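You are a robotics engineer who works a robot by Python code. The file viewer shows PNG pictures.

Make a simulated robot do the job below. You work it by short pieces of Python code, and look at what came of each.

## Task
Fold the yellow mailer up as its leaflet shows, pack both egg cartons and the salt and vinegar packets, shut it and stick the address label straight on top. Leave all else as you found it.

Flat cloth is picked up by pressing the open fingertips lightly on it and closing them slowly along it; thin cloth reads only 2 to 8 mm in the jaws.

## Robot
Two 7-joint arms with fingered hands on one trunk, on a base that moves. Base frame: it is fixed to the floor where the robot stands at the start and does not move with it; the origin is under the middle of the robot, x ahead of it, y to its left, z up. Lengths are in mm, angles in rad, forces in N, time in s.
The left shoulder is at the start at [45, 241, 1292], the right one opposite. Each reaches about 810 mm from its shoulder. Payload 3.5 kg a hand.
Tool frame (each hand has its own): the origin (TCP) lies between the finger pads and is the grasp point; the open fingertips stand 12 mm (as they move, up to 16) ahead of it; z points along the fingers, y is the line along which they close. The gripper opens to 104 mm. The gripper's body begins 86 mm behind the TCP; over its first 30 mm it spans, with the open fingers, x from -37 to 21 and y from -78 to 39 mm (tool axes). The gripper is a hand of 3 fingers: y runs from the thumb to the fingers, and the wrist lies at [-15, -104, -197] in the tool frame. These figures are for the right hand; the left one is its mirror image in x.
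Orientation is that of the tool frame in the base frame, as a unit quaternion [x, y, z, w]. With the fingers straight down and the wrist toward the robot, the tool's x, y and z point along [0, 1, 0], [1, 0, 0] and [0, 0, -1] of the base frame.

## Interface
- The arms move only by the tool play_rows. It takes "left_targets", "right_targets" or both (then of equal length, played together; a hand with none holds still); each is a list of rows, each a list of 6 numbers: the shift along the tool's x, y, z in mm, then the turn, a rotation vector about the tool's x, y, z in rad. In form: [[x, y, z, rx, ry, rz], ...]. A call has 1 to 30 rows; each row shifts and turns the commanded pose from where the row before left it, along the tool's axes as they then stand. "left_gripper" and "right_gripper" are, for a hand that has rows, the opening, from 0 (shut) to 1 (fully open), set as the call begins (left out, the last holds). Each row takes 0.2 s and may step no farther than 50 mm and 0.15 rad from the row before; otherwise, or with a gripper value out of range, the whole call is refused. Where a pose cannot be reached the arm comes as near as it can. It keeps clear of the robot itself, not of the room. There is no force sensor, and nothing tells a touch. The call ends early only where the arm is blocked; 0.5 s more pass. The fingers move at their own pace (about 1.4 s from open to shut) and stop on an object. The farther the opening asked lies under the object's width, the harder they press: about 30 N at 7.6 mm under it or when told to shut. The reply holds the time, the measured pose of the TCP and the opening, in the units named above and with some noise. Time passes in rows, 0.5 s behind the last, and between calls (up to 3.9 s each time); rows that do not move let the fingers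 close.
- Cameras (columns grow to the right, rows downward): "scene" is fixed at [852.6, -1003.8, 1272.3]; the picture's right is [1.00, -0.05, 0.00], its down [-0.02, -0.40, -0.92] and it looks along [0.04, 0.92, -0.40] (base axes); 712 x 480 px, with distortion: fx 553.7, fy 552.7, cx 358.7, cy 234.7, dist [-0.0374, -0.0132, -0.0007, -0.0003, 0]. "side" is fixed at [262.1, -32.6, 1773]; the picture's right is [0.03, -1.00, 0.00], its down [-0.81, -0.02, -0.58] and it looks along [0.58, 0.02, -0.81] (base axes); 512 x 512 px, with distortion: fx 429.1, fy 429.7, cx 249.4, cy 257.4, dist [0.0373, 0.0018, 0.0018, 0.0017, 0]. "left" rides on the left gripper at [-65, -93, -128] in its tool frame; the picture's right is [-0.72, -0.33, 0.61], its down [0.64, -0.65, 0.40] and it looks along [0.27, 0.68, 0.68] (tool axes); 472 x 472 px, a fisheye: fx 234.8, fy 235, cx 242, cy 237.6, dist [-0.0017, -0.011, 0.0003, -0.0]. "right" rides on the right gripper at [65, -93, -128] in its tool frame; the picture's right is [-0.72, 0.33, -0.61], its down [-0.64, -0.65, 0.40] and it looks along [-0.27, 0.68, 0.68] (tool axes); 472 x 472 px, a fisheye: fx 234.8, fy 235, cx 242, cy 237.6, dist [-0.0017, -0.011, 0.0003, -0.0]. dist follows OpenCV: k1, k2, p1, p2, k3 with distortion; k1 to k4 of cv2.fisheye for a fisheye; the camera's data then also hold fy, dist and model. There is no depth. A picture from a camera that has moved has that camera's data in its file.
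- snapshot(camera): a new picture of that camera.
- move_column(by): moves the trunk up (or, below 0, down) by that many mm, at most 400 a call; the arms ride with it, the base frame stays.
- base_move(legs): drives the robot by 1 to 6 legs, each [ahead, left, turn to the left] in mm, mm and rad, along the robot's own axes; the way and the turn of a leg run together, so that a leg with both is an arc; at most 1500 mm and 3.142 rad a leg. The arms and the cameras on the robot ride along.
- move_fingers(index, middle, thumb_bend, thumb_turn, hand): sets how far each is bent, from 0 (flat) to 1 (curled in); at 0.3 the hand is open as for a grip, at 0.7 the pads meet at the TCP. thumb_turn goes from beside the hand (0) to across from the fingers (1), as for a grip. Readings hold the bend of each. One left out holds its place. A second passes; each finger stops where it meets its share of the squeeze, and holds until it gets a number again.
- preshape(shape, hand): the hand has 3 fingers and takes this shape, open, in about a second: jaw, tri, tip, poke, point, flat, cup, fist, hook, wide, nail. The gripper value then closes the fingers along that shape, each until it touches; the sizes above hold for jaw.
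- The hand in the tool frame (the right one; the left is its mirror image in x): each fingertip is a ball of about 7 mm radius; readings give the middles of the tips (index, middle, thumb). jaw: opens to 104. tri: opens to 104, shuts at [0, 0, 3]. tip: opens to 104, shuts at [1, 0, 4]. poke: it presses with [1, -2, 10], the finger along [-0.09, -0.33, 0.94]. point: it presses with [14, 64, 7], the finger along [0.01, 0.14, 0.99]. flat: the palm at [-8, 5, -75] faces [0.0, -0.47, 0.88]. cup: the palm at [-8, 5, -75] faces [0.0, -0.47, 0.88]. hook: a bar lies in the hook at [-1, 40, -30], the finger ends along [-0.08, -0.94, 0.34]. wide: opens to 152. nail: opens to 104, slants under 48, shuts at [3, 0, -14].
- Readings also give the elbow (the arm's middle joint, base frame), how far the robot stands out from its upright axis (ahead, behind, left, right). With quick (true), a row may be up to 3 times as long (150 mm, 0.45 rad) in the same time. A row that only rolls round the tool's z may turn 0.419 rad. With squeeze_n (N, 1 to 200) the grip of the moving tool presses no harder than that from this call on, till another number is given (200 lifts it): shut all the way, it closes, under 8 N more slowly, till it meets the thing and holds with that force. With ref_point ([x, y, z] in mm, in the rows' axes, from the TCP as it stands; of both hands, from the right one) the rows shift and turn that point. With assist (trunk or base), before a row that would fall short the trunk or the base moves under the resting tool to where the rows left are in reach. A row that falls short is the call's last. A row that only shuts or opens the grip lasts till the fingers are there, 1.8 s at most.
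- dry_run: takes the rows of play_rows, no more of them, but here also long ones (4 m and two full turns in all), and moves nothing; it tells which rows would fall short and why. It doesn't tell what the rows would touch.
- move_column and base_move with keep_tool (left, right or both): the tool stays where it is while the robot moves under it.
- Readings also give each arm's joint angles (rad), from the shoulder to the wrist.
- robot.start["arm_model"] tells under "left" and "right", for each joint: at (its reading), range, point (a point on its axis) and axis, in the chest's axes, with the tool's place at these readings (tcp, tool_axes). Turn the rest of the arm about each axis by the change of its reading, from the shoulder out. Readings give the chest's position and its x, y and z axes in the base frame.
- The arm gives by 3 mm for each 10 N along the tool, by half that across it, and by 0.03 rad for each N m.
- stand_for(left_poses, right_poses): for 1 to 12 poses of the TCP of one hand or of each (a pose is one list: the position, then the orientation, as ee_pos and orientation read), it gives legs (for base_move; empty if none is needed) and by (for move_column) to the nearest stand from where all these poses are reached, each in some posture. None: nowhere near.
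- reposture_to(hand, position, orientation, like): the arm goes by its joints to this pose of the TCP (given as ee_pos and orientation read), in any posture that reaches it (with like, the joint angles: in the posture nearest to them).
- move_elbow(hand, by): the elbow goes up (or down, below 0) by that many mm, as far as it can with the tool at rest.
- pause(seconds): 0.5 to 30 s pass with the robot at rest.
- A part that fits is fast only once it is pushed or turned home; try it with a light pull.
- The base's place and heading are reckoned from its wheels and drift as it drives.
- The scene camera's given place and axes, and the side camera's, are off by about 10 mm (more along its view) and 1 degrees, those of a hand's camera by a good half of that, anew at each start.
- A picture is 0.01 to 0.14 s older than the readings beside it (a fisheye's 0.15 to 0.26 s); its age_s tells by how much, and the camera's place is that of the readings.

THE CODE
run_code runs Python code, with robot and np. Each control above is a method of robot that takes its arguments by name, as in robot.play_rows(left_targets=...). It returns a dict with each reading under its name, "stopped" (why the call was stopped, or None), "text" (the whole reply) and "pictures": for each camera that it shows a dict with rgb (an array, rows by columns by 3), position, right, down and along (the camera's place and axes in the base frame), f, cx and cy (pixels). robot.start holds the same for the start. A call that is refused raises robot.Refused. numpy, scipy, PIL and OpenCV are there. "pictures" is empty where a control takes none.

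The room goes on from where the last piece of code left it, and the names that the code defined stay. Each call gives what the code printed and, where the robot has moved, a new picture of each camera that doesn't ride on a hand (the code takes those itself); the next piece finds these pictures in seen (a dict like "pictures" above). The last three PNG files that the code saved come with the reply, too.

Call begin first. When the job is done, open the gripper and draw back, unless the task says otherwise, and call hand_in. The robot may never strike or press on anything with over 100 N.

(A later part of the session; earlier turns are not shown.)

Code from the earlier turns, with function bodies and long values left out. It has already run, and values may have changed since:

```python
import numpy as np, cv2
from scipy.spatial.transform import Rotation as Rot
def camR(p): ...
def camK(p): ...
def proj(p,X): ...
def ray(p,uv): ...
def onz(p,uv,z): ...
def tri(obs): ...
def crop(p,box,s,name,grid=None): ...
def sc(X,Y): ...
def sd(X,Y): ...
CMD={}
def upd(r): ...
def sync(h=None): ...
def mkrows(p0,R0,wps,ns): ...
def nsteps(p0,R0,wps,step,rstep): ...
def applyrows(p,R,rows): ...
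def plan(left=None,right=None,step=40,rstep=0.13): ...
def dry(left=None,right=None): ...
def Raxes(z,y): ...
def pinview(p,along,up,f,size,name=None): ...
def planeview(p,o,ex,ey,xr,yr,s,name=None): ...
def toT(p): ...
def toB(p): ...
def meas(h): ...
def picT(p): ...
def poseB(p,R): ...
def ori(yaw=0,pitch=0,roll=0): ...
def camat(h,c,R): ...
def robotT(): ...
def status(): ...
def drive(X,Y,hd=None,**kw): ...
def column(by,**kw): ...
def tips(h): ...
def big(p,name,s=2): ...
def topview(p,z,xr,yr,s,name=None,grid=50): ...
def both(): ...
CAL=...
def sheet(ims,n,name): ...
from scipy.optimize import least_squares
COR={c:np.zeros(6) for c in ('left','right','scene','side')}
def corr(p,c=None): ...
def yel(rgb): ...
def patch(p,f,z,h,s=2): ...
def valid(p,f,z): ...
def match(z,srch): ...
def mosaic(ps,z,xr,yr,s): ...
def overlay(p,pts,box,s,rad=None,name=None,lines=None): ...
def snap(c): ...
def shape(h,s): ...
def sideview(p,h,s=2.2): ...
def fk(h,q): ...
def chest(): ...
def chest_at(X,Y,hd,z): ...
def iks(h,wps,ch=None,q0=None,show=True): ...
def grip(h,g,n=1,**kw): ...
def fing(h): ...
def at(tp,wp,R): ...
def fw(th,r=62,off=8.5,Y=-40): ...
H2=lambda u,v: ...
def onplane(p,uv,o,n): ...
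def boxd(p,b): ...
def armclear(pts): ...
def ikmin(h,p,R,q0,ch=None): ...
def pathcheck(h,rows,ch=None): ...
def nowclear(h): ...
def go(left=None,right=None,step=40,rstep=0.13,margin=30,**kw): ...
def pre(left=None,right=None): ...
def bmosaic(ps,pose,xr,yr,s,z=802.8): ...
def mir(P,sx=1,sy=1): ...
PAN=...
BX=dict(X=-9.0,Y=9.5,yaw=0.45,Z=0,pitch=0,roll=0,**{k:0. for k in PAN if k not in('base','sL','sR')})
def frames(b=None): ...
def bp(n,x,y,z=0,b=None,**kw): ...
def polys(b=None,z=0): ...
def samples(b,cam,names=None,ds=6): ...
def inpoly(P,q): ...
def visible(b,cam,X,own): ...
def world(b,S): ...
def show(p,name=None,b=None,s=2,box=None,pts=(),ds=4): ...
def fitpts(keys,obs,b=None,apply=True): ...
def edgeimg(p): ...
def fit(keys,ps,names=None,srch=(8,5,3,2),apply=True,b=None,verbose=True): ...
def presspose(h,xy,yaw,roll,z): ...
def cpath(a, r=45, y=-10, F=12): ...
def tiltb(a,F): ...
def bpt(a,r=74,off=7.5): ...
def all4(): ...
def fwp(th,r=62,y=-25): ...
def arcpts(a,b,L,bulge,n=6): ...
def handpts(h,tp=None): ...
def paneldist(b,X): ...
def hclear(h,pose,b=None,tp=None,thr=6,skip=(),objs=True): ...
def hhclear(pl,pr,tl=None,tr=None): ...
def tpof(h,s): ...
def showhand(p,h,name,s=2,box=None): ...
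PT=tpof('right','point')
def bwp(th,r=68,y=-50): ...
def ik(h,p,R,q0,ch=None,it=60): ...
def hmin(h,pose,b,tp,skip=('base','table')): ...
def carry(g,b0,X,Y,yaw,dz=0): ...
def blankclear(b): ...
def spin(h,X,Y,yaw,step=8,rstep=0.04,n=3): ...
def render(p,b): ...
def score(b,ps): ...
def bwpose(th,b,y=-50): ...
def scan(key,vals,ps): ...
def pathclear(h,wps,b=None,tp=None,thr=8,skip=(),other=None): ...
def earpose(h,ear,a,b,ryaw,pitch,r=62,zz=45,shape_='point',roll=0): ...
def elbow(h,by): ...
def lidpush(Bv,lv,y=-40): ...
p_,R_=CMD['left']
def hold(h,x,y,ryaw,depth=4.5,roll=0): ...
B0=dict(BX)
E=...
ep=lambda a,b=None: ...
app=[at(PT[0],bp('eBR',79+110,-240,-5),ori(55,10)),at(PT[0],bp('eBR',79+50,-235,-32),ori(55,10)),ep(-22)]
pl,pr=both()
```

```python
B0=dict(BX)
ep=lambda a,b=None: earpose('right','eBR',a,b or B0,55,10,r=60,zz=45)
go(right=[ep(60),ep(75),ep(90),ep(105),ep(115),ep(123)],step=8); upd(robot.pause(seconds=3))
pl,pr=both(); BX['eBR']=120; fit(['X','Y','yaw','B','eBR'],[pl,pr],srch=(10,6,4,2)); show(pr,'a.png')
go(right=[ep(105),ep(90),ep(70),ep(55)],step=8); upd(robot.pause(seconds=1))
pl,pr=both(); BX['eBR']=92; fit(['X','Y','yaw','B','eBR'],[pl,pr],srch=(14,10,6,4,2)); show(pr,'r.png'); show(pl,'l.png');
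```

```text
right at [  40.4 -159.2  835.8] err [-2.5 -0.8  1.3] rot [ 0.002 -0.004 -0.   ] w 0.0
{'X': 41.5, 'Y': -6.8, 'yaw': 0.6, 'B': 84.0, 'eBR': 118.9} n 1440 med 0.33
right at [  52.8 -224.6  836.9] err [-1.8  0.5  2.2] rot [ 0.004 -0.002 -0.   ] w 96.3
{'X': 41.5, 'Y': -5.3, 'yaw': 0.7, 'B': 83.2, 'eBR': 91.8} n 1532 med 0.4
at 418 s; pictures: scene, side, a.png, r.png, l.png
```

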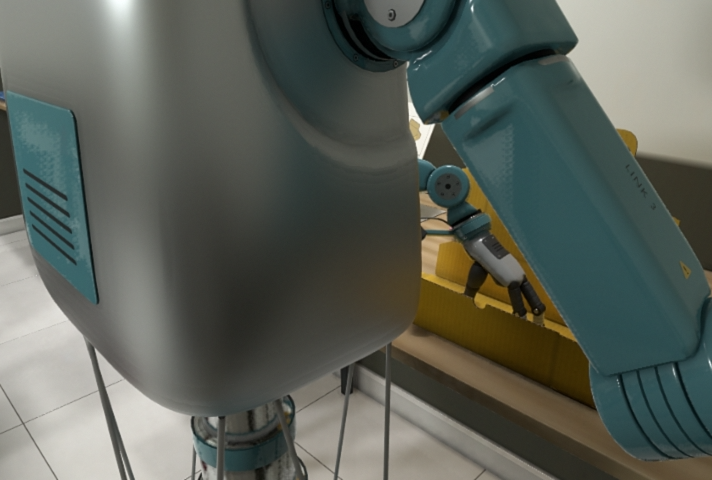

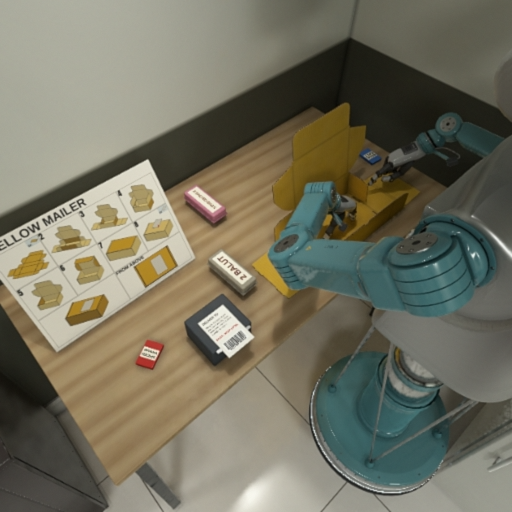

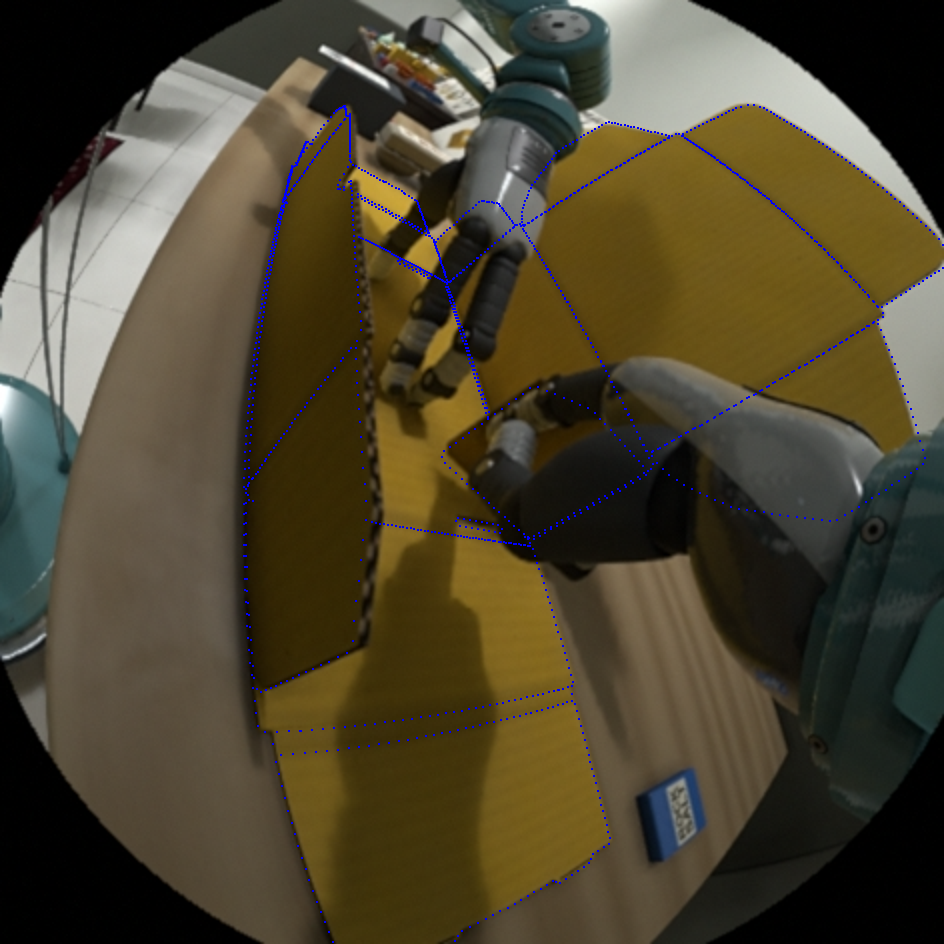

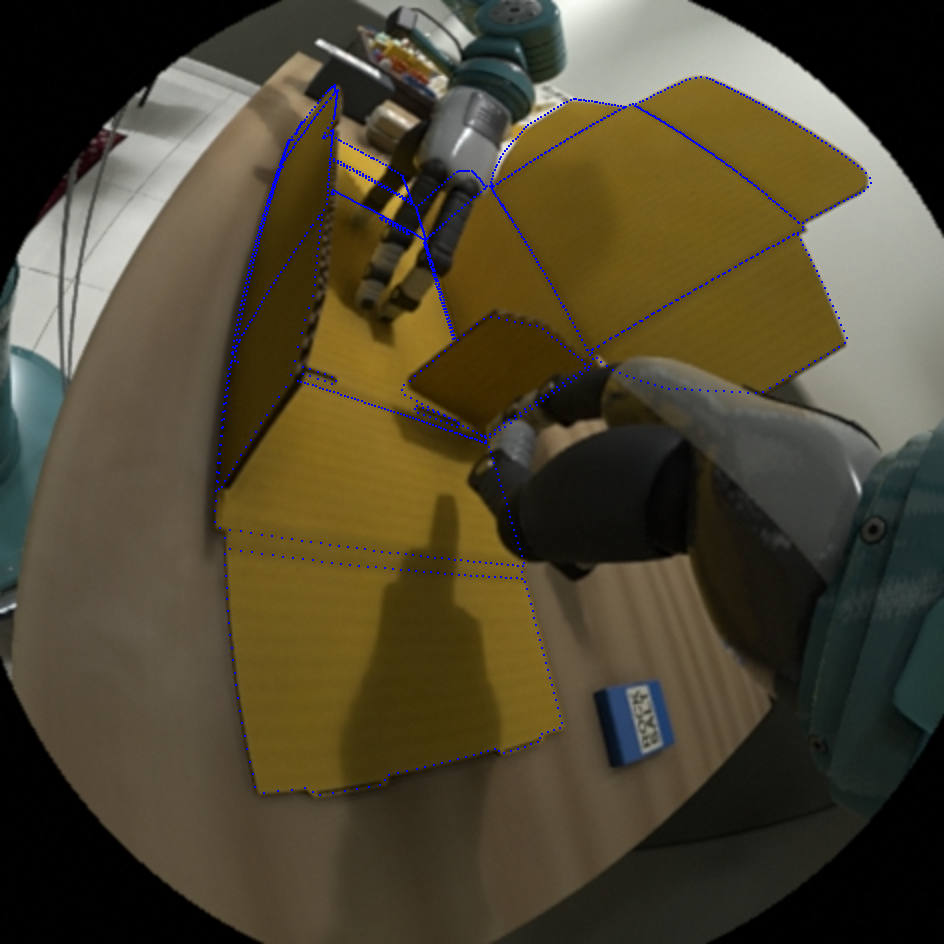

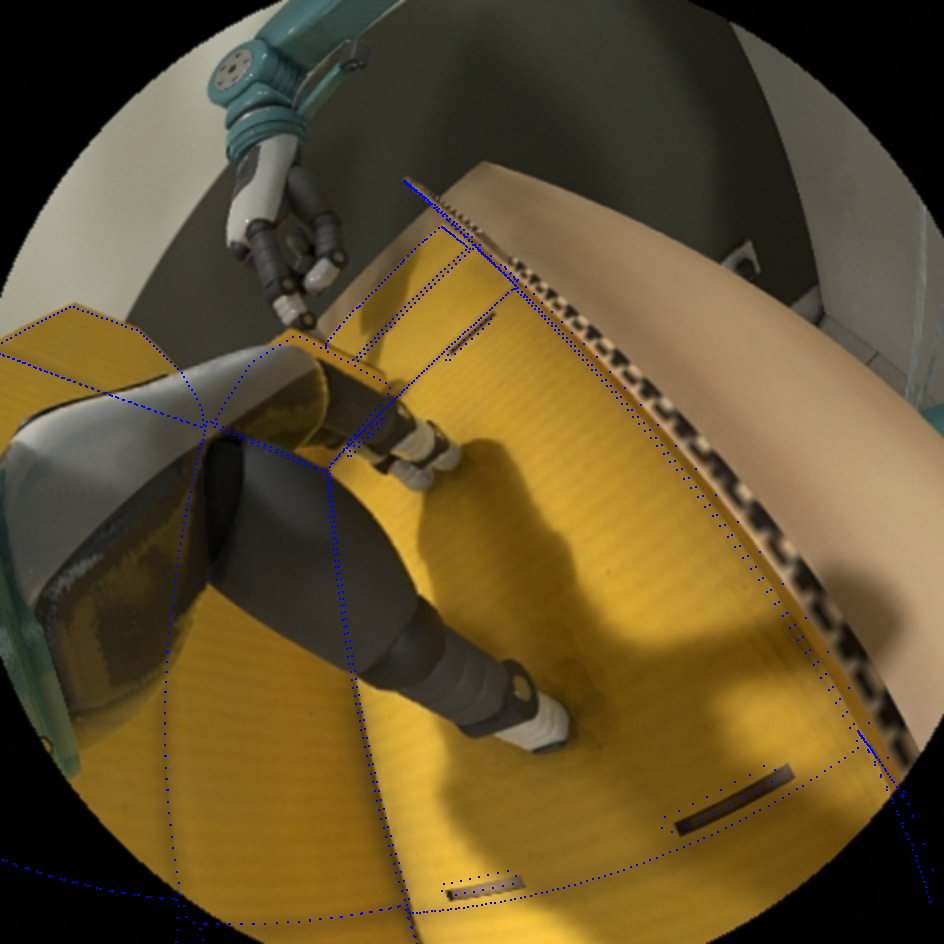

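```python
fit(['X','Y','yaw','F','B','eBR'],[pr],srch=(6,4,2)); B0=dict(BX)
R1=ori(65,0)
fp=lambda F: at(PT[0],bp('F',-79-72,-100,7,B0,F=F),R1)
w=[at(PT[0],bp('base',30,-190,60),ori(55,10)),at(PT[0],bp('base',-20,-170,110),ori(60,5)),at(PT[0],bp('base',-45,-100,110),R1),fp(108)]
pathclear('right',w,thr=8); print(hclear('right',fp(84),dict(B0,F=84))); pre(right=w+[fp(84)])
go(right=w,step=20); go(right=fp(83),step=5); go(right=fp(105),step=8)
go(right=[at(PT[0],bp('base',-55,-110,115),R1),at(PT[0],bp('base',-90,-200,115),ori(55,5))],step=20,check=True)
pl,pr=both(); BX['F']=88; fit(['X','Y','yaw','F','B','eBR'],[pr],srch=(8,6,4,2)); show(pr,'r.png'); show(pl,'l.png');
```

```text
{'X': 42.5, 'Y': -4.4, 'yaw': 0.5, 'F': 92.9, 'B': 83.2, 'eBR': 92.3} n 1010 med 0.28
right path: [('thumb_d~eFR', 5.0), ('thumb~eFR', 8.0), ('thumb_tip~F', 8.0)] other hand (64, 'index', 'index_tip')
index_tip~F:-1 index_d~F:0
right ((88.63801324256411, 'wallR'), np.float64(4.083358215179542e-13), array([-347., -354., 1079.]), array([-0.21,  0.82, -0.03,  2.07,  1.23, -1.16, -0.84]))
every row is in reach
right at [ -21.6 -168.7  869.1] err [-1.2 -0.8  1.7] rot [ 0.003 -0.002 -0.003] w 96.3
right at [ -51.5 -167.4  875.4] err [-0.4  0.8  1.4] rot [ 0.002 -0.004 -0.005] w 96.3
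right at [ -26.1 -167.2  868.2] err [-2.3  0.8 -0.7] rot [ 0.002 -0.001 -0.003] w 96.3
right at [ -74.8 -264.3  911.4] err [-3.4  0.2 -1. ] rot [ 0.003 -0.005 -0.002] w 78.0
{'X': 43.6, 'Y': -6.2, 'yaw': 0.5, 'F': 83.3, 'B': 83.0, 'eBR': 103.6} n 925 med 0.27
at 429 s; pictures: scene, side, r.png, l.png
```

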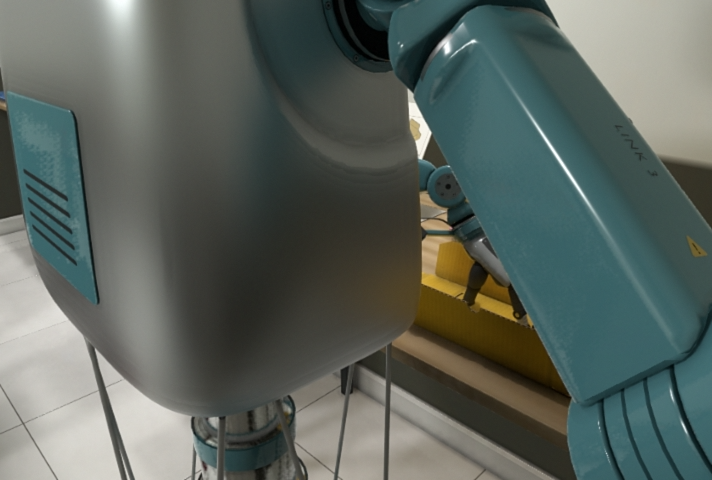

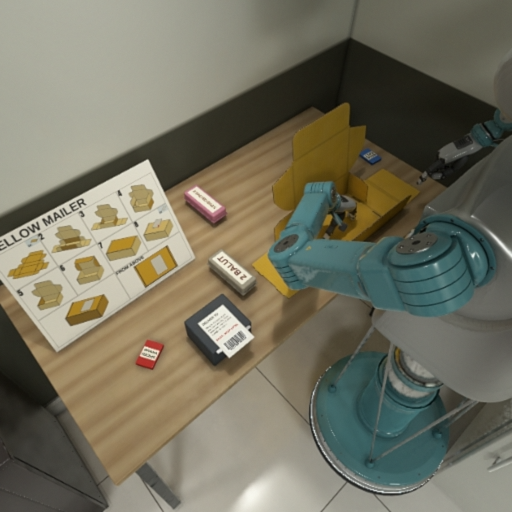

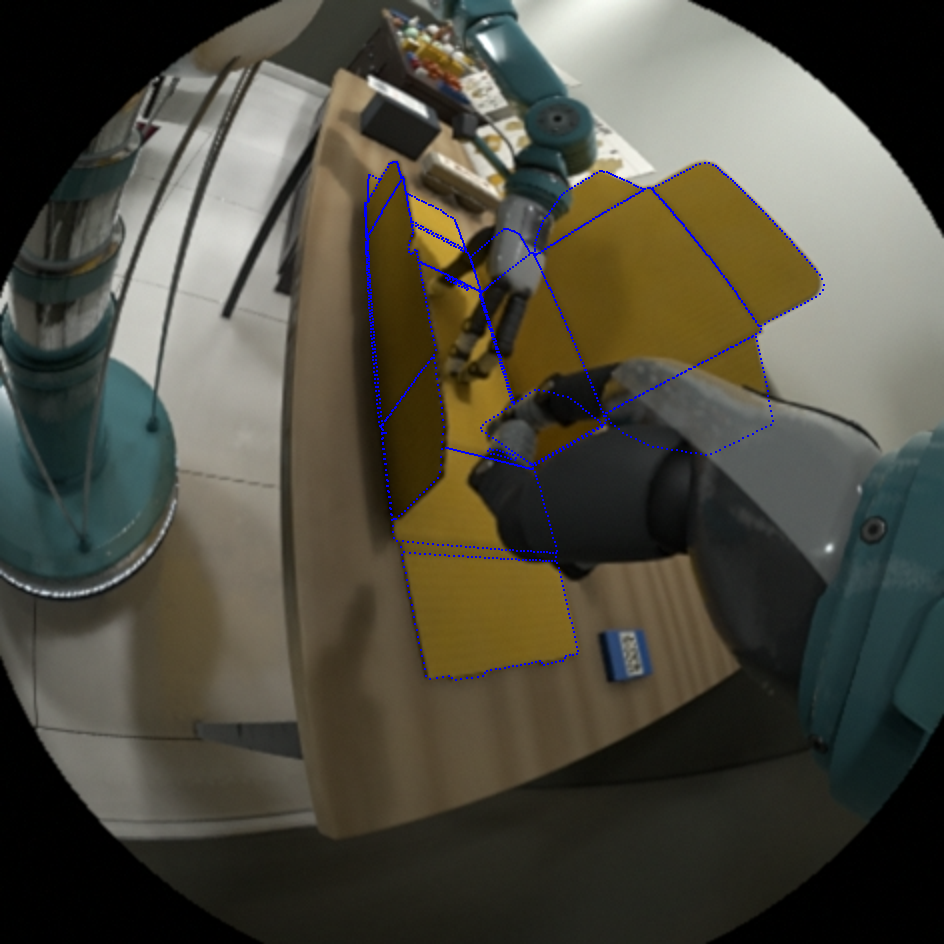

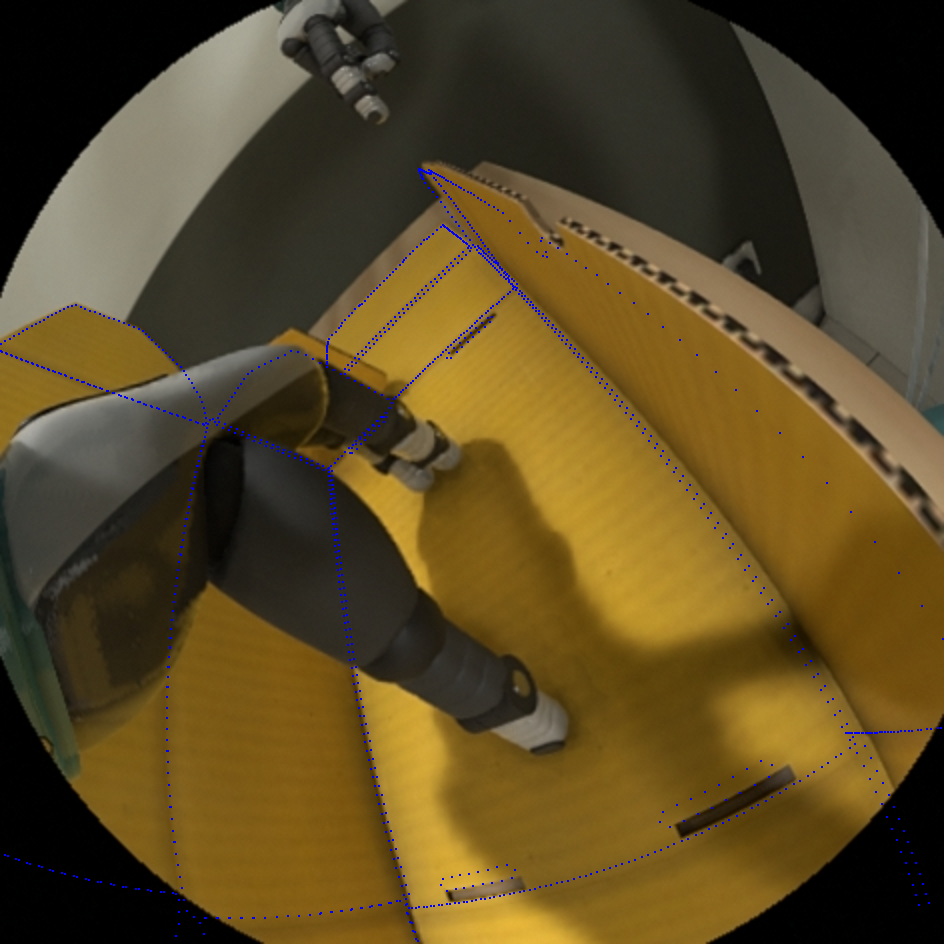

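```python
BX['eBR']=94; B0=dict(BX)
ep=lambda a,b=None,ry=55: earpose('right','eFR',a,b or B0,ry,8,r=60,zz=28)
app=[at(PT[0],bp('base',-115,-190,100),ori(55,8)),ep(-18)]
pathclear('right',app,thr=10)
for a in (0,45,90,123): print(a,hclear('right',ep(a),dict(B0,eFR=a),thr=4),hhclear(CMD['left'],ep(a)))
pre(right=app+[ep(a) for a in (0,45,90,123)])
go(right=app,step=20,check=True)
go(right=[ep(a) for a in (-5,10,25,40,55,70)],step=8)
pl,pr=both(); BX['eFR']=66; BX['F']=88; fit(['X','Y','yaw','F','eFR'],[pl,pr],srch=(10,6,4,2)); show(pr,'r.png'); show(pl,'l.png');
```

```text
right path: [] other hand (154, 'index_d', 'index_tip')
0 index~eFR:-2 index_d~eFR:-2 index_tip~eFR:2 (148, 'index_d', 'index_tip')
45 index_d~eFR:0 index_tip~eFR:2 index~eFR:2 (120, 'index_d', 'index_tip')
90 index_tip~eFR:1 index_d~eFR:1 (76, 'index', 'index_tip')
123 index_tip~eFR:-0 index_d~eFR:1 index~eFR:4 (44, 'index', 'index_tip')
right ((87.60422004663178, 'wallR'), np.float64(6.100369527039314e-13), array([-347., -306., 1036.]), array([-0.16,  0.6 , -0.01,  1.84,  1.21, -1.05, -0.99]))
every row is in reach
right at [ -90.7 -241.   817.4] err [-2.4 -0.1  0. ] rot [-0.005 -0.001 -0.004] w 0.0
right at [ -10.7 -213.6  827.1] err [-1.7  0.6  0.4] rot [-0.008 -0.002 -0.004] w 96.1
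{'X': 41.3, 'Y': -5.5, 'yaw': 0.8, 'F': 88.9, 'eFR': 66.8} n 1246 med 0.32
at 437 s; pictures: scene, side, r.png, l.png
```

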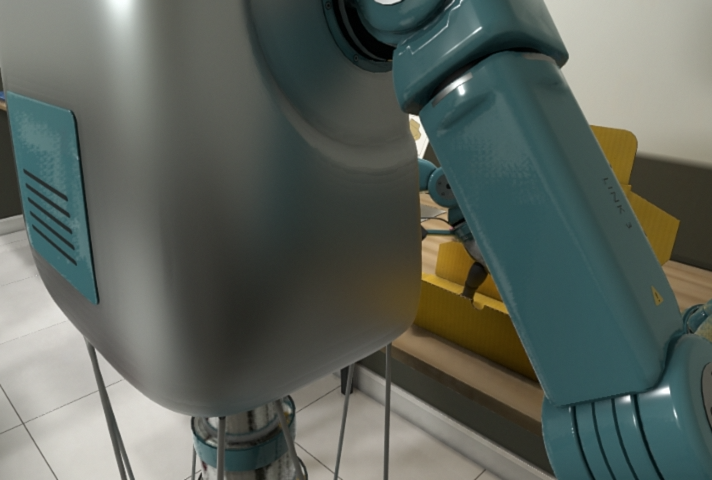

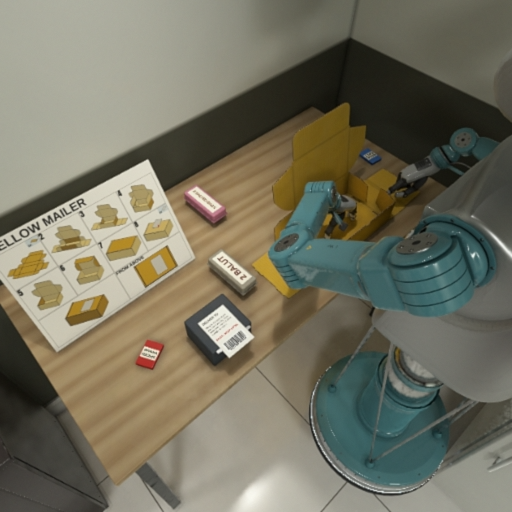

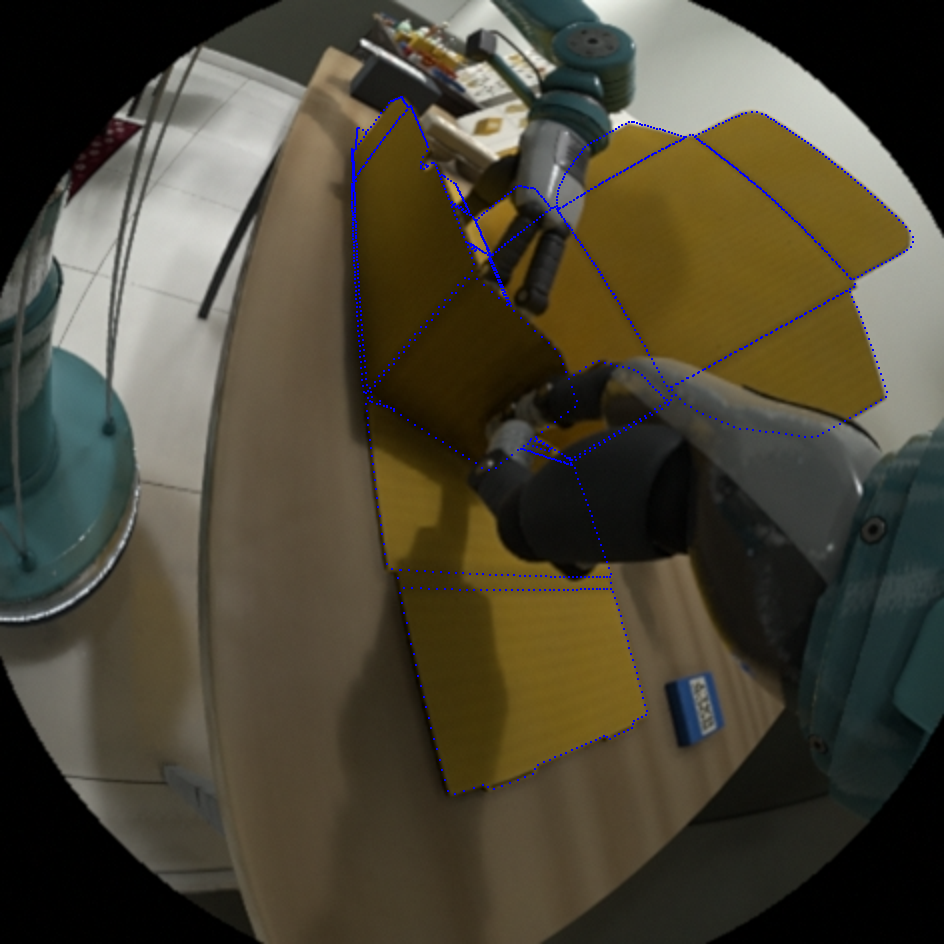

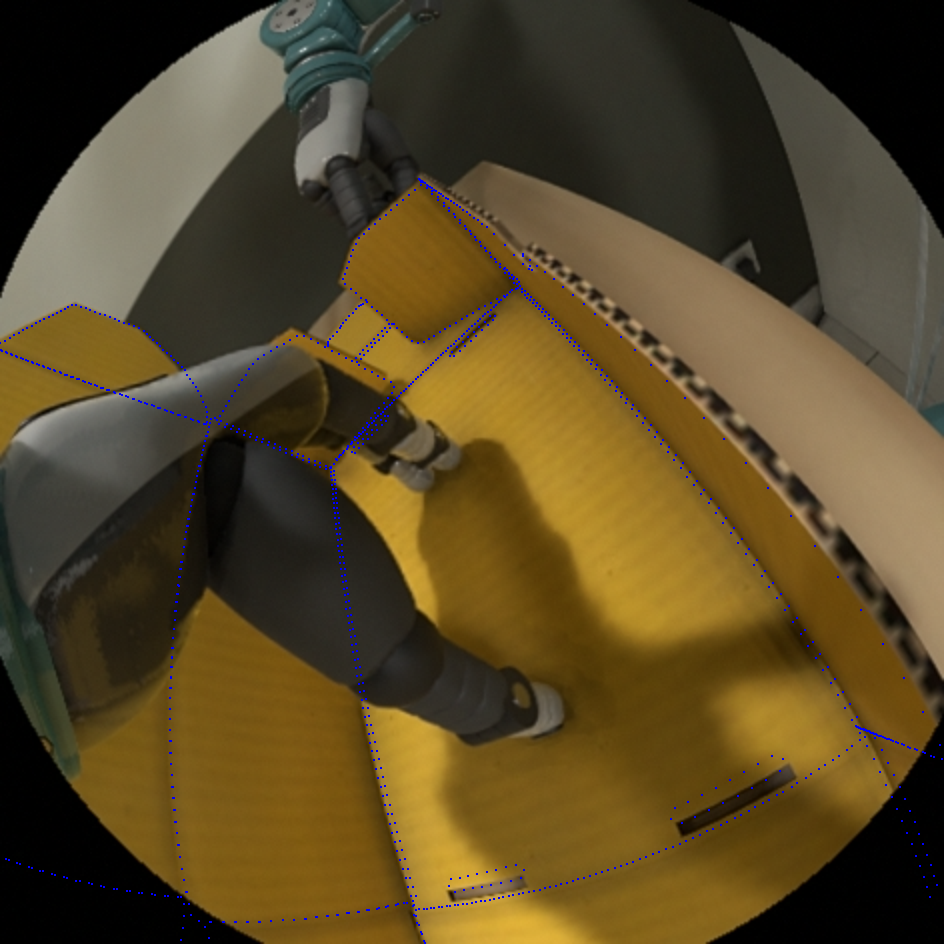

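```python
B0=dict(BX)
go(right=[ep(a) for a in (80,95,110,123)],step=8); upd(robot.pause(seconds=3))
pl,pr=both(); BX['eFR']=120; fit(['X','Y','yaw','F','eFR'],[pl,pr],srch=(10,6,4,2))
go(right=[ep(a) for a in (105,90,70)]+[at(PT[0],bp('base',-20,-190,60),ori(55,8)),at(PT[0],bp('base',-10,-150,200),ori(55,8))],step=10,check=True)
pl,pr=both(); BX['eFR']=94; fit(['X','Y','yaw','F','B','eFR','eBR'],[pl,pr],srch=(10,6,4,2)); show(pr,'r.png'); show(pl,'l.png');
```

```text
right at [  -9.2 -160.6  821.9] err [-2.6 -1.   0.2] rot [-0.004 -0.     0.001] w 0.0
{'X': 41.3, 'Y': -5.9, 'yaw': 0.7, 'F': 89.1, 'eFR': 121.5} n 1190 med 0.41
right at [   4.3 -214.9  993.2] err [-3.5  0.2 -0.9] rot [-0.002 -0.003 -0.001] w 0.1
{'X': 41.7, 'Y': -5.3, 'yaw': 0.6, 'F': 88.8, 'B': 82.7, 'eFR': 95.7, 'eBR': 91.0} n 1433 med 0.43
at 458 s; pictures: scene, side, r.png, l.png
```

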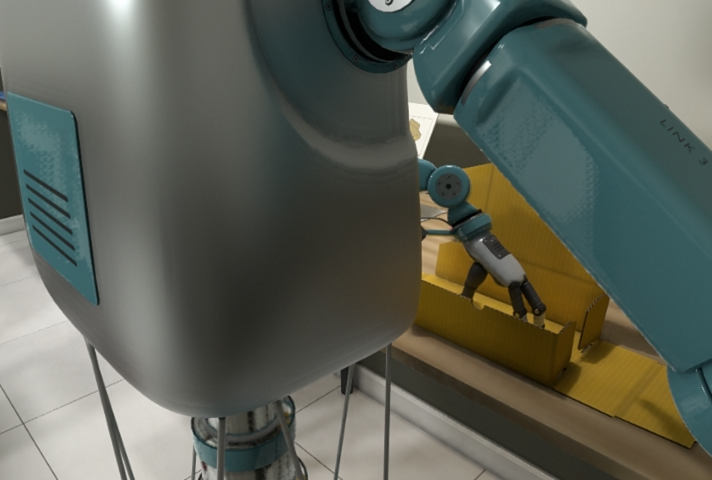

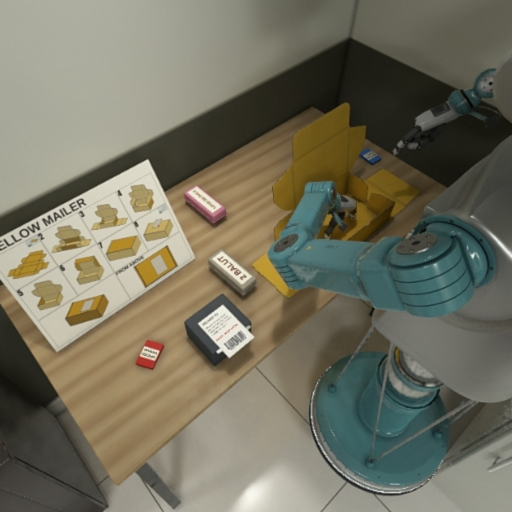

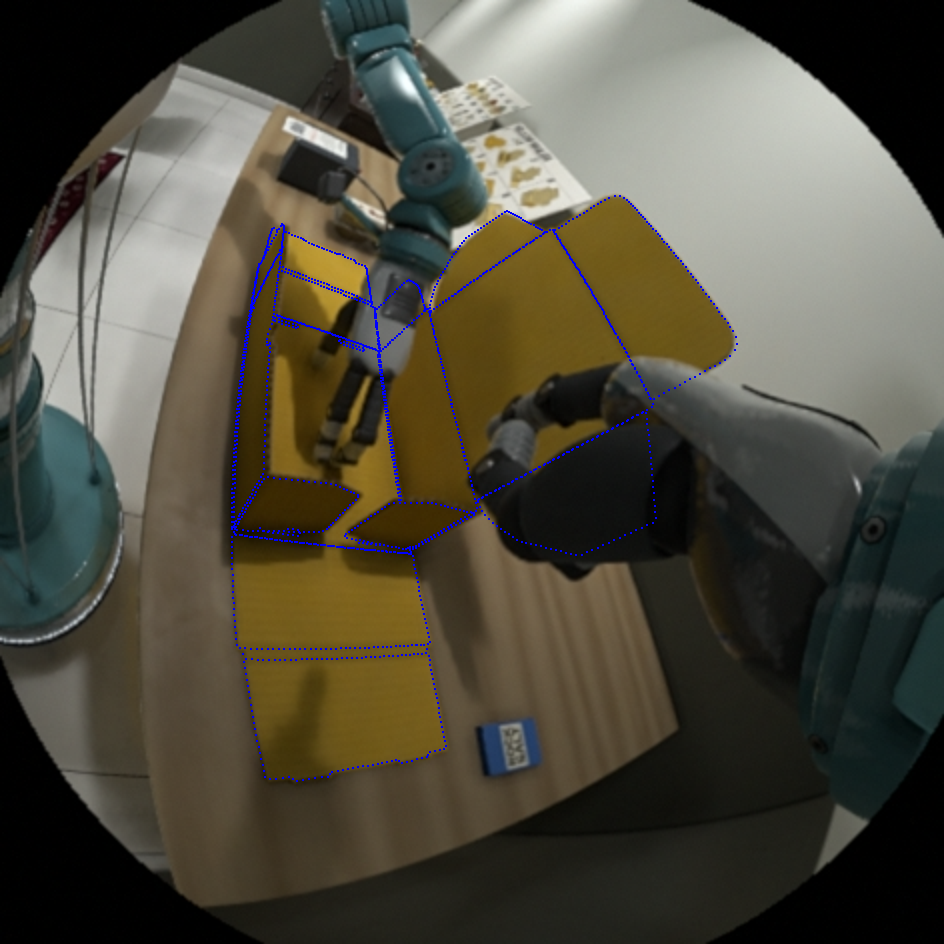

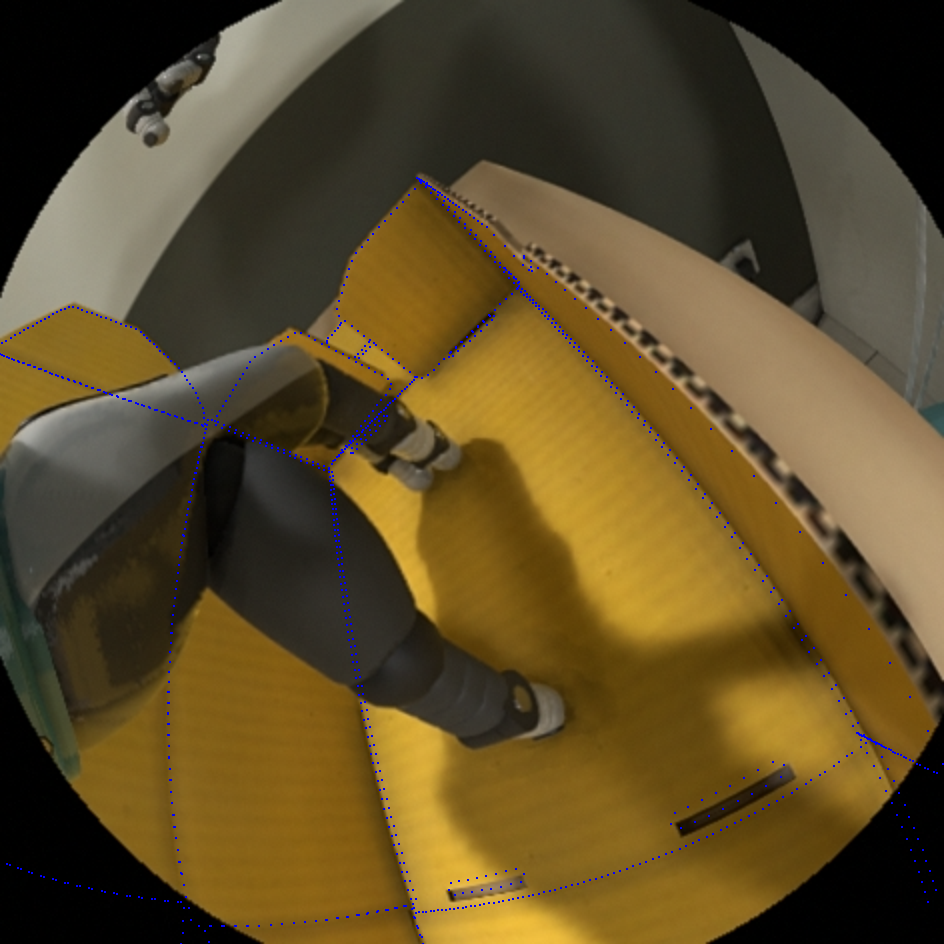

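```python
p_,R_=CMD['left']; go(left=(p_+[0,0,20],R_),step=8); go(left=(p_+[0,40,120],ori(-80,0)),step=25,lg=0.15)
V=[]
seq=[((np.array([30,130,930.]),ori(-80,0)),(np.array([20,-150,930.]),ori(60,0))),
     ((np.array([30,200,900.]),ori(-65,15)),(np.array([10,-215,880.]),ori(50,15))),
     ((np.array([20,110,960.]),ori(-45,-5)),(np.array([10,-130,960.]),ori(30,-5))),
     ((np.array([30,60,850.]),ori(-85,5)),(np.array([-10,-230,990.]),ori(45,20))),
     ((np.array([20,190,1000.]),ori(-55,15)),(np.array([20,-40,910.]),ori(70,0)))]
for l,r_ in seq:
    print(hclear('left',l,thr=12),'|',hclear('right',r_,thr=12),hhclear(l,r_),dry(l,r_).split('\n')[0])
```

```text
left at [ 38.4  10.  827.3] err [-0.6 -0.7 -0.7] rot [ 0.002 -0.     0.003] w 102.9
left at [ 39.8  50.7 928.2] err [ 0.8 -0.1  0.2] rot [0.004 0.001 0.004] w 20.9
 |  (168, 'index', 'index_d') every row is in reach
 |  (319, 'index', 'index_tip') every row is in reach
 |  (151, 'index', 'index') every row is in reach
 |  (214, 'index', 'index_tip') every row is in reach
 |  (147, 'index_d', 'index') every row is in reach
at 463 s; pictures: scene, side
```

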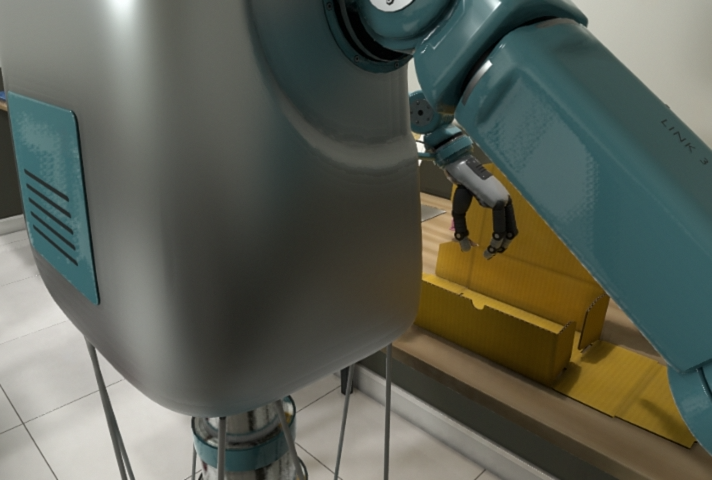

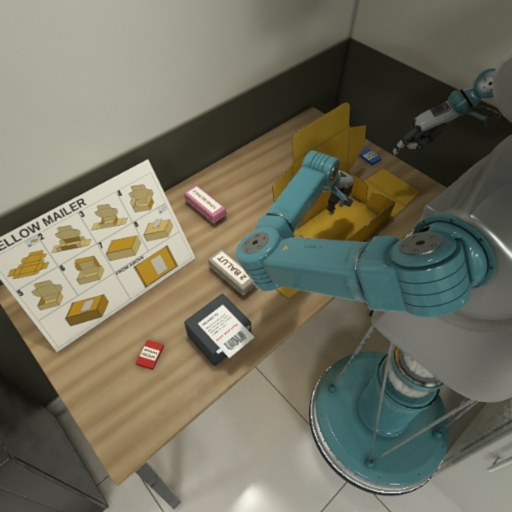

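```python
for l,r_ in seq:
    pathclear('left',[l],thr=5); pathclear('right',[r_],thr=5)
    go(l,r_,step=30,quiet=True); V+=list(both())
def collect(p,b,w,names=None):
    from scipy.ndimage import map_coordinates as mc
    Y,Lm=edgeimg(p)
    S=samples(b,p['position'],names); X,T_=world(b,S); v=visible(b,p['position'],X,np.array([a[0] for a in S]))
    v&=((X-p['position'])@p['along'])>0.3*np.linalg.norm(X-p['position'],axis=1)
    uv=proj(p,X); t=proj(p,X+T_)-uv; t/=np.linalg.norm(t,axis=1)[:,None]+1e-9; nn=t[:,::-1]*[1,-1]
    H,W=Y.shape; v&=(uv[:,0]>w+2)&(uv[:,0]<W-w-2)&(uv[:,1]>w+2)&(uv[:,1]<H-w-2)
    if p['model']=='fisheye': v&=np.hypot(uv[:,0]-242,uv[:,1]-237)<252-w
    o=np.arange(-w,w+.01,.25); G=uv[:,None,:]+o[None,:,None]*nn[:,None,:]
    def sm(I,off): return sum(mc(I,[(G+off*nn[:,None,:]+k*t[:,None,:])[...,1],(G+off*nn[:,None,:]+k*t[:,None,:])[...,0]],order=1,mode='nearest') for k in(-1.5,0,1.5))/3
    ya,yb=sm(Y,-1.3),sm(Y,1.3); la,lb,l0=sm(Lm,-1.3),sm(Lm,1.3),sm(Lm,0)
    yel_=np.maximum(sm(Y,-2.2),sm(Y,2.2))>0.5
    sc_=(np.abs(ya-yb)*2+np.abs(la-lb)*0.6+np.maximum(la+lb-2*l0,0)*1.5)*yel_*np.exp(-0.5*(o/w)**2)
    k=sc_.argmax(1); m=sc_.max(1); v&=(m>0.05)&(k>0)&(k<len(o)-1)
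    return [s for s,a in zip(S,v) if a],(uv+o[k][:,None]*nn)[v],nn[v],np.minimum(m[v],0.25)/0.25
def world(b,S):
    T=frames(b); nm=np.array([s[0] for s in S]); Q=np.array([s[1] for s in S]); D0=np.array([s[2] for s in S]); X=np.zeros((len(S),3)); D=X.copy()
    for n in set(nm):
        m=nm==n; R_,t=T[n]; X[m]=Q[m]@R_.T+t; D[m]=D0[m]@R_.T
    return X,D
flatb=dict(X=-9.1,Y=8.7,yaw=0.4,Z=0,pitch=0,roll=0,**{k:0. for k in PAN if k not in('base','sL','sR')})
sets=[(V,dict(BX),['X','Y','yaw','F','B','lid','eFR','eBR']),(CAL,flatb,['X','Y','yaw'])]
C={n:COR[n].copy() for n in ('left','right')}
for w_ in (5,3,2):
    D=[(si,p,*collect(corr(p,C[p['cam']]),b,w_)) for si,(ps_,b,ks) in enumerate(sets) for p in ps_]
    def unpack(x):
        Cx={'left':x[:6],'right':x[6:12]}; bs=[]; i=12
        for ps_,b,ks in sets:
            bb=dict(b); bb.update(zip(ks,x[i:i+len(ks)])); i+=len(ks); bs.append(bb)
        return Cx,bs
    def res(x):
        Cx,bs=unpack(x)
        return np.concatenate([((proj(corr(p,Cx[p['cam']]),world(bs[si],S)[0])-uv)*nn).sum(1)*wt for si,p,S,uv,nn,wt in D]+[x[:12]*0.05])
    x0=np.concatenate([C['left'],C['right']]+[[b[k] for k in ks] for _,b,ks in sets])
    r0=res(x0); s=least_squares(res,x0,loss='cauchy',f_scale=0.7,max_nfev=10)
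    C,bs=unpack(s.x); sets=[(a[0],b,a[2]) for a,b in zip(sets,bs)]
    print(w_,np.median(abs(r0)),np.median(abs(s.fun)),C,[{k:round(b[k],1) for k in ks} for _,b,ks in sets])
print(COR)
sheet([show(corr(p,C[p['cam']]),None,sets[0][1],s=1.6) for p in V[4:10]],3,'a.png')
```

```text
left path: [] other hand (169, 'index', 'index_tip')
right path: [] other hand (89, 'index', 'index_d')
left path: [] other hand (182, 'index', 'index_d')
right path: [] other hand (182, 'index', 'index_d')
left path: [] other hand (239, 'index', 'index_d')
right path: [] other hand (248, 'index', 'index_tip')
left path: [] other hand (109, 'middle', 'index_tip')
right path: [] other hand (162, 'index', 'index_d')
left path: [] other hand (219, 'index', 'index_tip')
right path: [] other hand (-9, 'index', 'index_tip')
5 0.4999999969865483 0.4273450496497072 {'left': array([ 4.998, -0.196,  8.797, -4.384, 12.725, -6.775]), 'right': array([ 1.163,  3.038, -7.03 , -5.405,  3.388,  5.15 ])} [{'X': np.float64(41.4), 'Y': np.float64(-5.1), 'yaw': np.float64(0.4), 'F': np.float64(90.1), 'B': np.float64(81.9), 'lid': np.float64(-4.1), 'eFR': np.float64(95.3), 'eBR': np.float64(91.4)}, {'X': np.float64(-8.4), 'Y': np.float64(9.4), 'yaw': np.float64(0.4)}]
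3 0.3120823677874567 0.3300205445954693 {'left': array([ 4.834,  0.392,  9.139, -3.656, 13.096, -6.993]), 'right': array([ 0.973,  2.928, -7.022, -5.423,  3.309,  5.383])} [{'X': np.float64(41.1), 'Y': np.float64(-4.8), 'yaw': np.float64(0.4), 'F': np.float64(90.4), 'B': np.float64(81.6), 'lid': np.float64(-3.9), 'eFR': np.float64(95.2), 'eBR': np.float64(92.4)}, {'X': np.float64(-8.4), 'Y': np.float64(9.8), 'yaw': np.float64(0.4)}]
2 0.24999999907673992 0.25493832472033434 {'left': array([ 4.81 ,  0.743,  9.256, -3.129, 13.267, -7.08 ]), 'right': array([ 0.925,  2.857, -7.064, -5.43 ,  3.1  ,  5.447])} [{'X': np.float64(41.0), 'Y': np.float64(-4.7), 'yaw': np.float64(0.4), 'F': np.float64(90.4), 'B': np.float64(81.6), 'lid': np.float64(-3.9), 'eFR': np.float64(95.2), 'eBR': np.float64(92.5)}, {'X': np.float64(-8.4), 'Y': np.float64(9.9), 'yaw': np.float64(0.4)}]
{'left': array([ 5.855, -0.443,  7.227, -3.194, 11.097, -7.579]), 'right': array([ 2.105,  2.154, -7.556, -7.12 ,  1.792,  3.315]), 'scene': array([  0.138,   8.602,  -5.491,  21.54 , -20.258,  -0.944]), 'side': array([ -1.358,   2.291, -10.707,   9.213,   0.351,   3.029])}
at 476 s; pictures: scene, side
```

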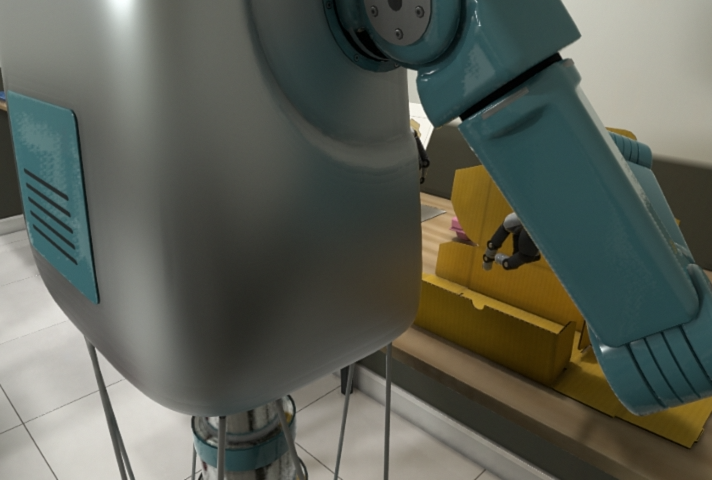

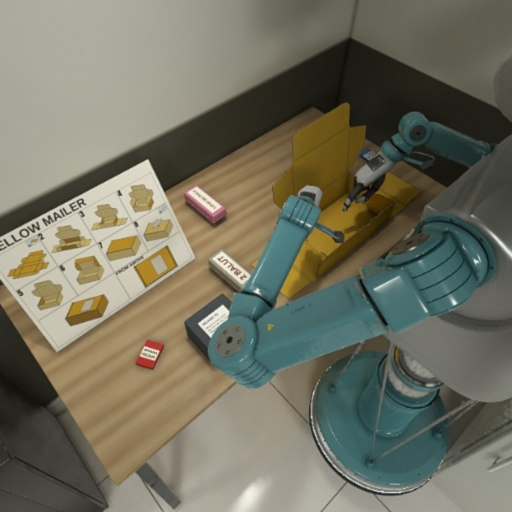

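```python
COR.update(C); BX.update({k:float(sets[0][1][k]) for k in sets[0][2]})
sheet([show(corr(p),None,s=1.3) for p in V[4:10]],3,'a.png')
```

```text
at 476 s; pictures: a.png
```

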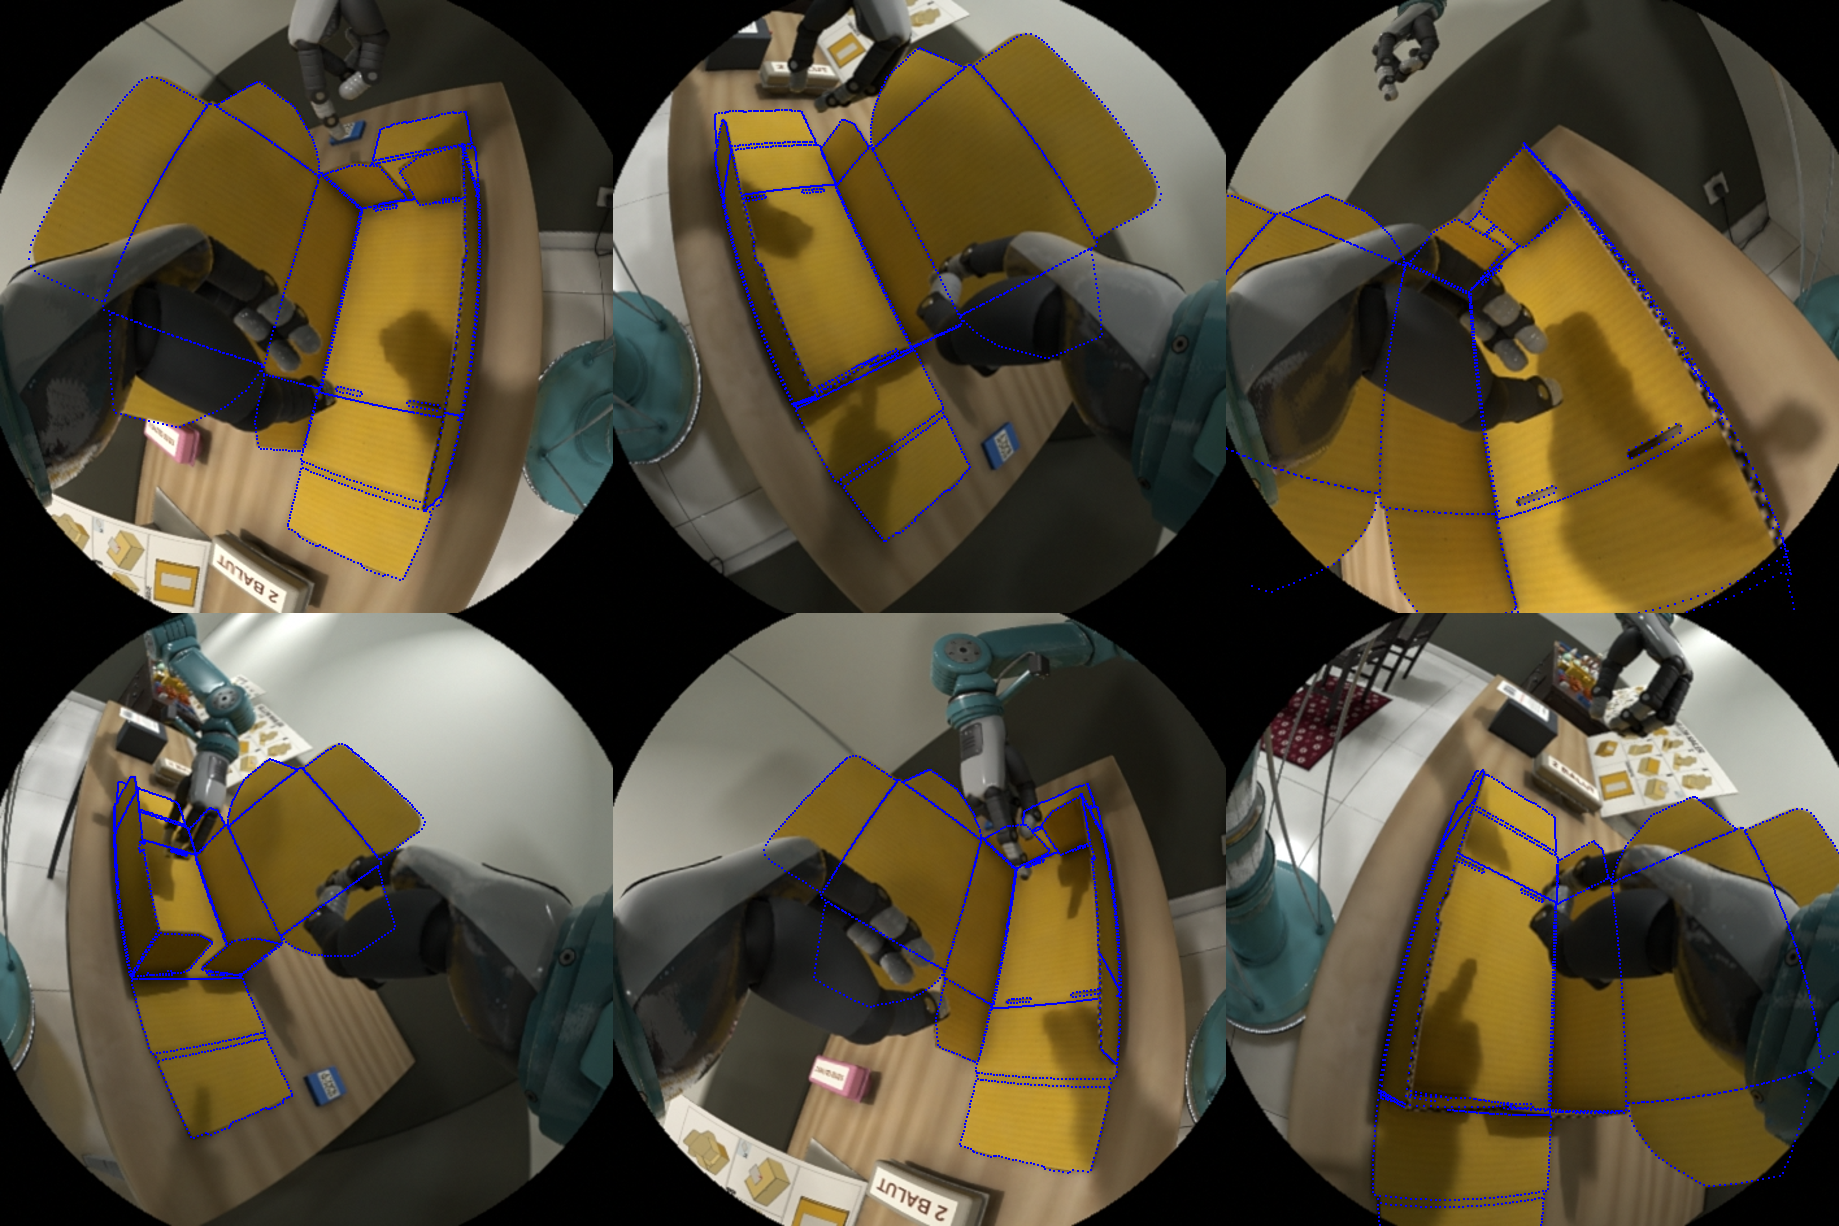

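```python
go(right=(bp('base',-5,-15,135),ori(85,0)),check=True); shape('right','jaw'); shape('left','point'); upd(robot.pause(seconds=1.5)); fing('right'); fing('left')
hold('right',-5,-15,88)
B0=dict(BX); PL=tpof('left','point')
ep=lambda a,b=None: earpose('left','eBL',a,b or B0,-58,10,r=62,zz=40)
app=[at(PL[0],bp('eBL',79+130,245,10),ori(-58,10)),at(PL[0],bp('eBL',79+50,238,-32),ori(-58,10)),ep(-22)]
pathclear('left',app,thr=15)
for a in (0,45,90,123): print(a,hclear('left',ep(a),dict(B0,eBL=a),thr=4),hhclear(ep(a),CMD['right']))
pre(left=app+[ep(a) for a in (0,45,90,123)])
```

```text
right at [ 33.8 -19.9 938.6] err [-2.3 -0.1  0.8] rot [ 0.001 -0.007  0.001] w 0.1
right jaw [0.31, 0.3, 0.34, 0.98] [[5.7, 58.1, 2.9], [-10.8, 59.1, 4.2], [-0.4, -60.8, 1.6]] 97.0
left point [0.29, 1.0, 0.99, 0.87] [[-13.3, 63.1, 0.0], [10.1, -7.1, -57.1], [-16.8, 30.5, -27.2]] 95.9
right at [ 35.6 -18.9 811.5] err [-0.5  0.9  3.2] rot [ 0.014 -0.007 -0.008] w 96.1
[[ 32.   39.5 809.5]
 [ 48.1  39.6 810.4]
 [ 33.9 -79.6 808.9]]
left path: [('thumb_tip~eBL', 4.0), ('thumb~balut', 12.0), ('index~eBL', 13.0), ('thumb_d~eBL', 13.0)] other hand (152, 'index_tip', 'middle')
0 index~eBL:-7 index_d~eBL:-4 index_tip~eBL:-0 (146, 'index_tip', 'middle')
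45 index_d~eBL:-1 index~eBL:-0 index_tip~eBL:-0 (116, 'index_tip', 'middle')
90 index_tip~eBL:0 index_d~eBL:1 (71, 'index_tip', 'middle')
123 index_tip~eBL:0 index_d~eBL:2 (39, 'index_tip', 'middle')
left ((54.705130634774164, 'printer'), np.float64(6.173435504191981e-13), array([-177.,  495., 1062.]), array([ 0.58,  0.6 , -1.13,  1.77,  0.71, -0.66,  0.01]))
every row is in reach
at 487 s; pictures: scene, side
```

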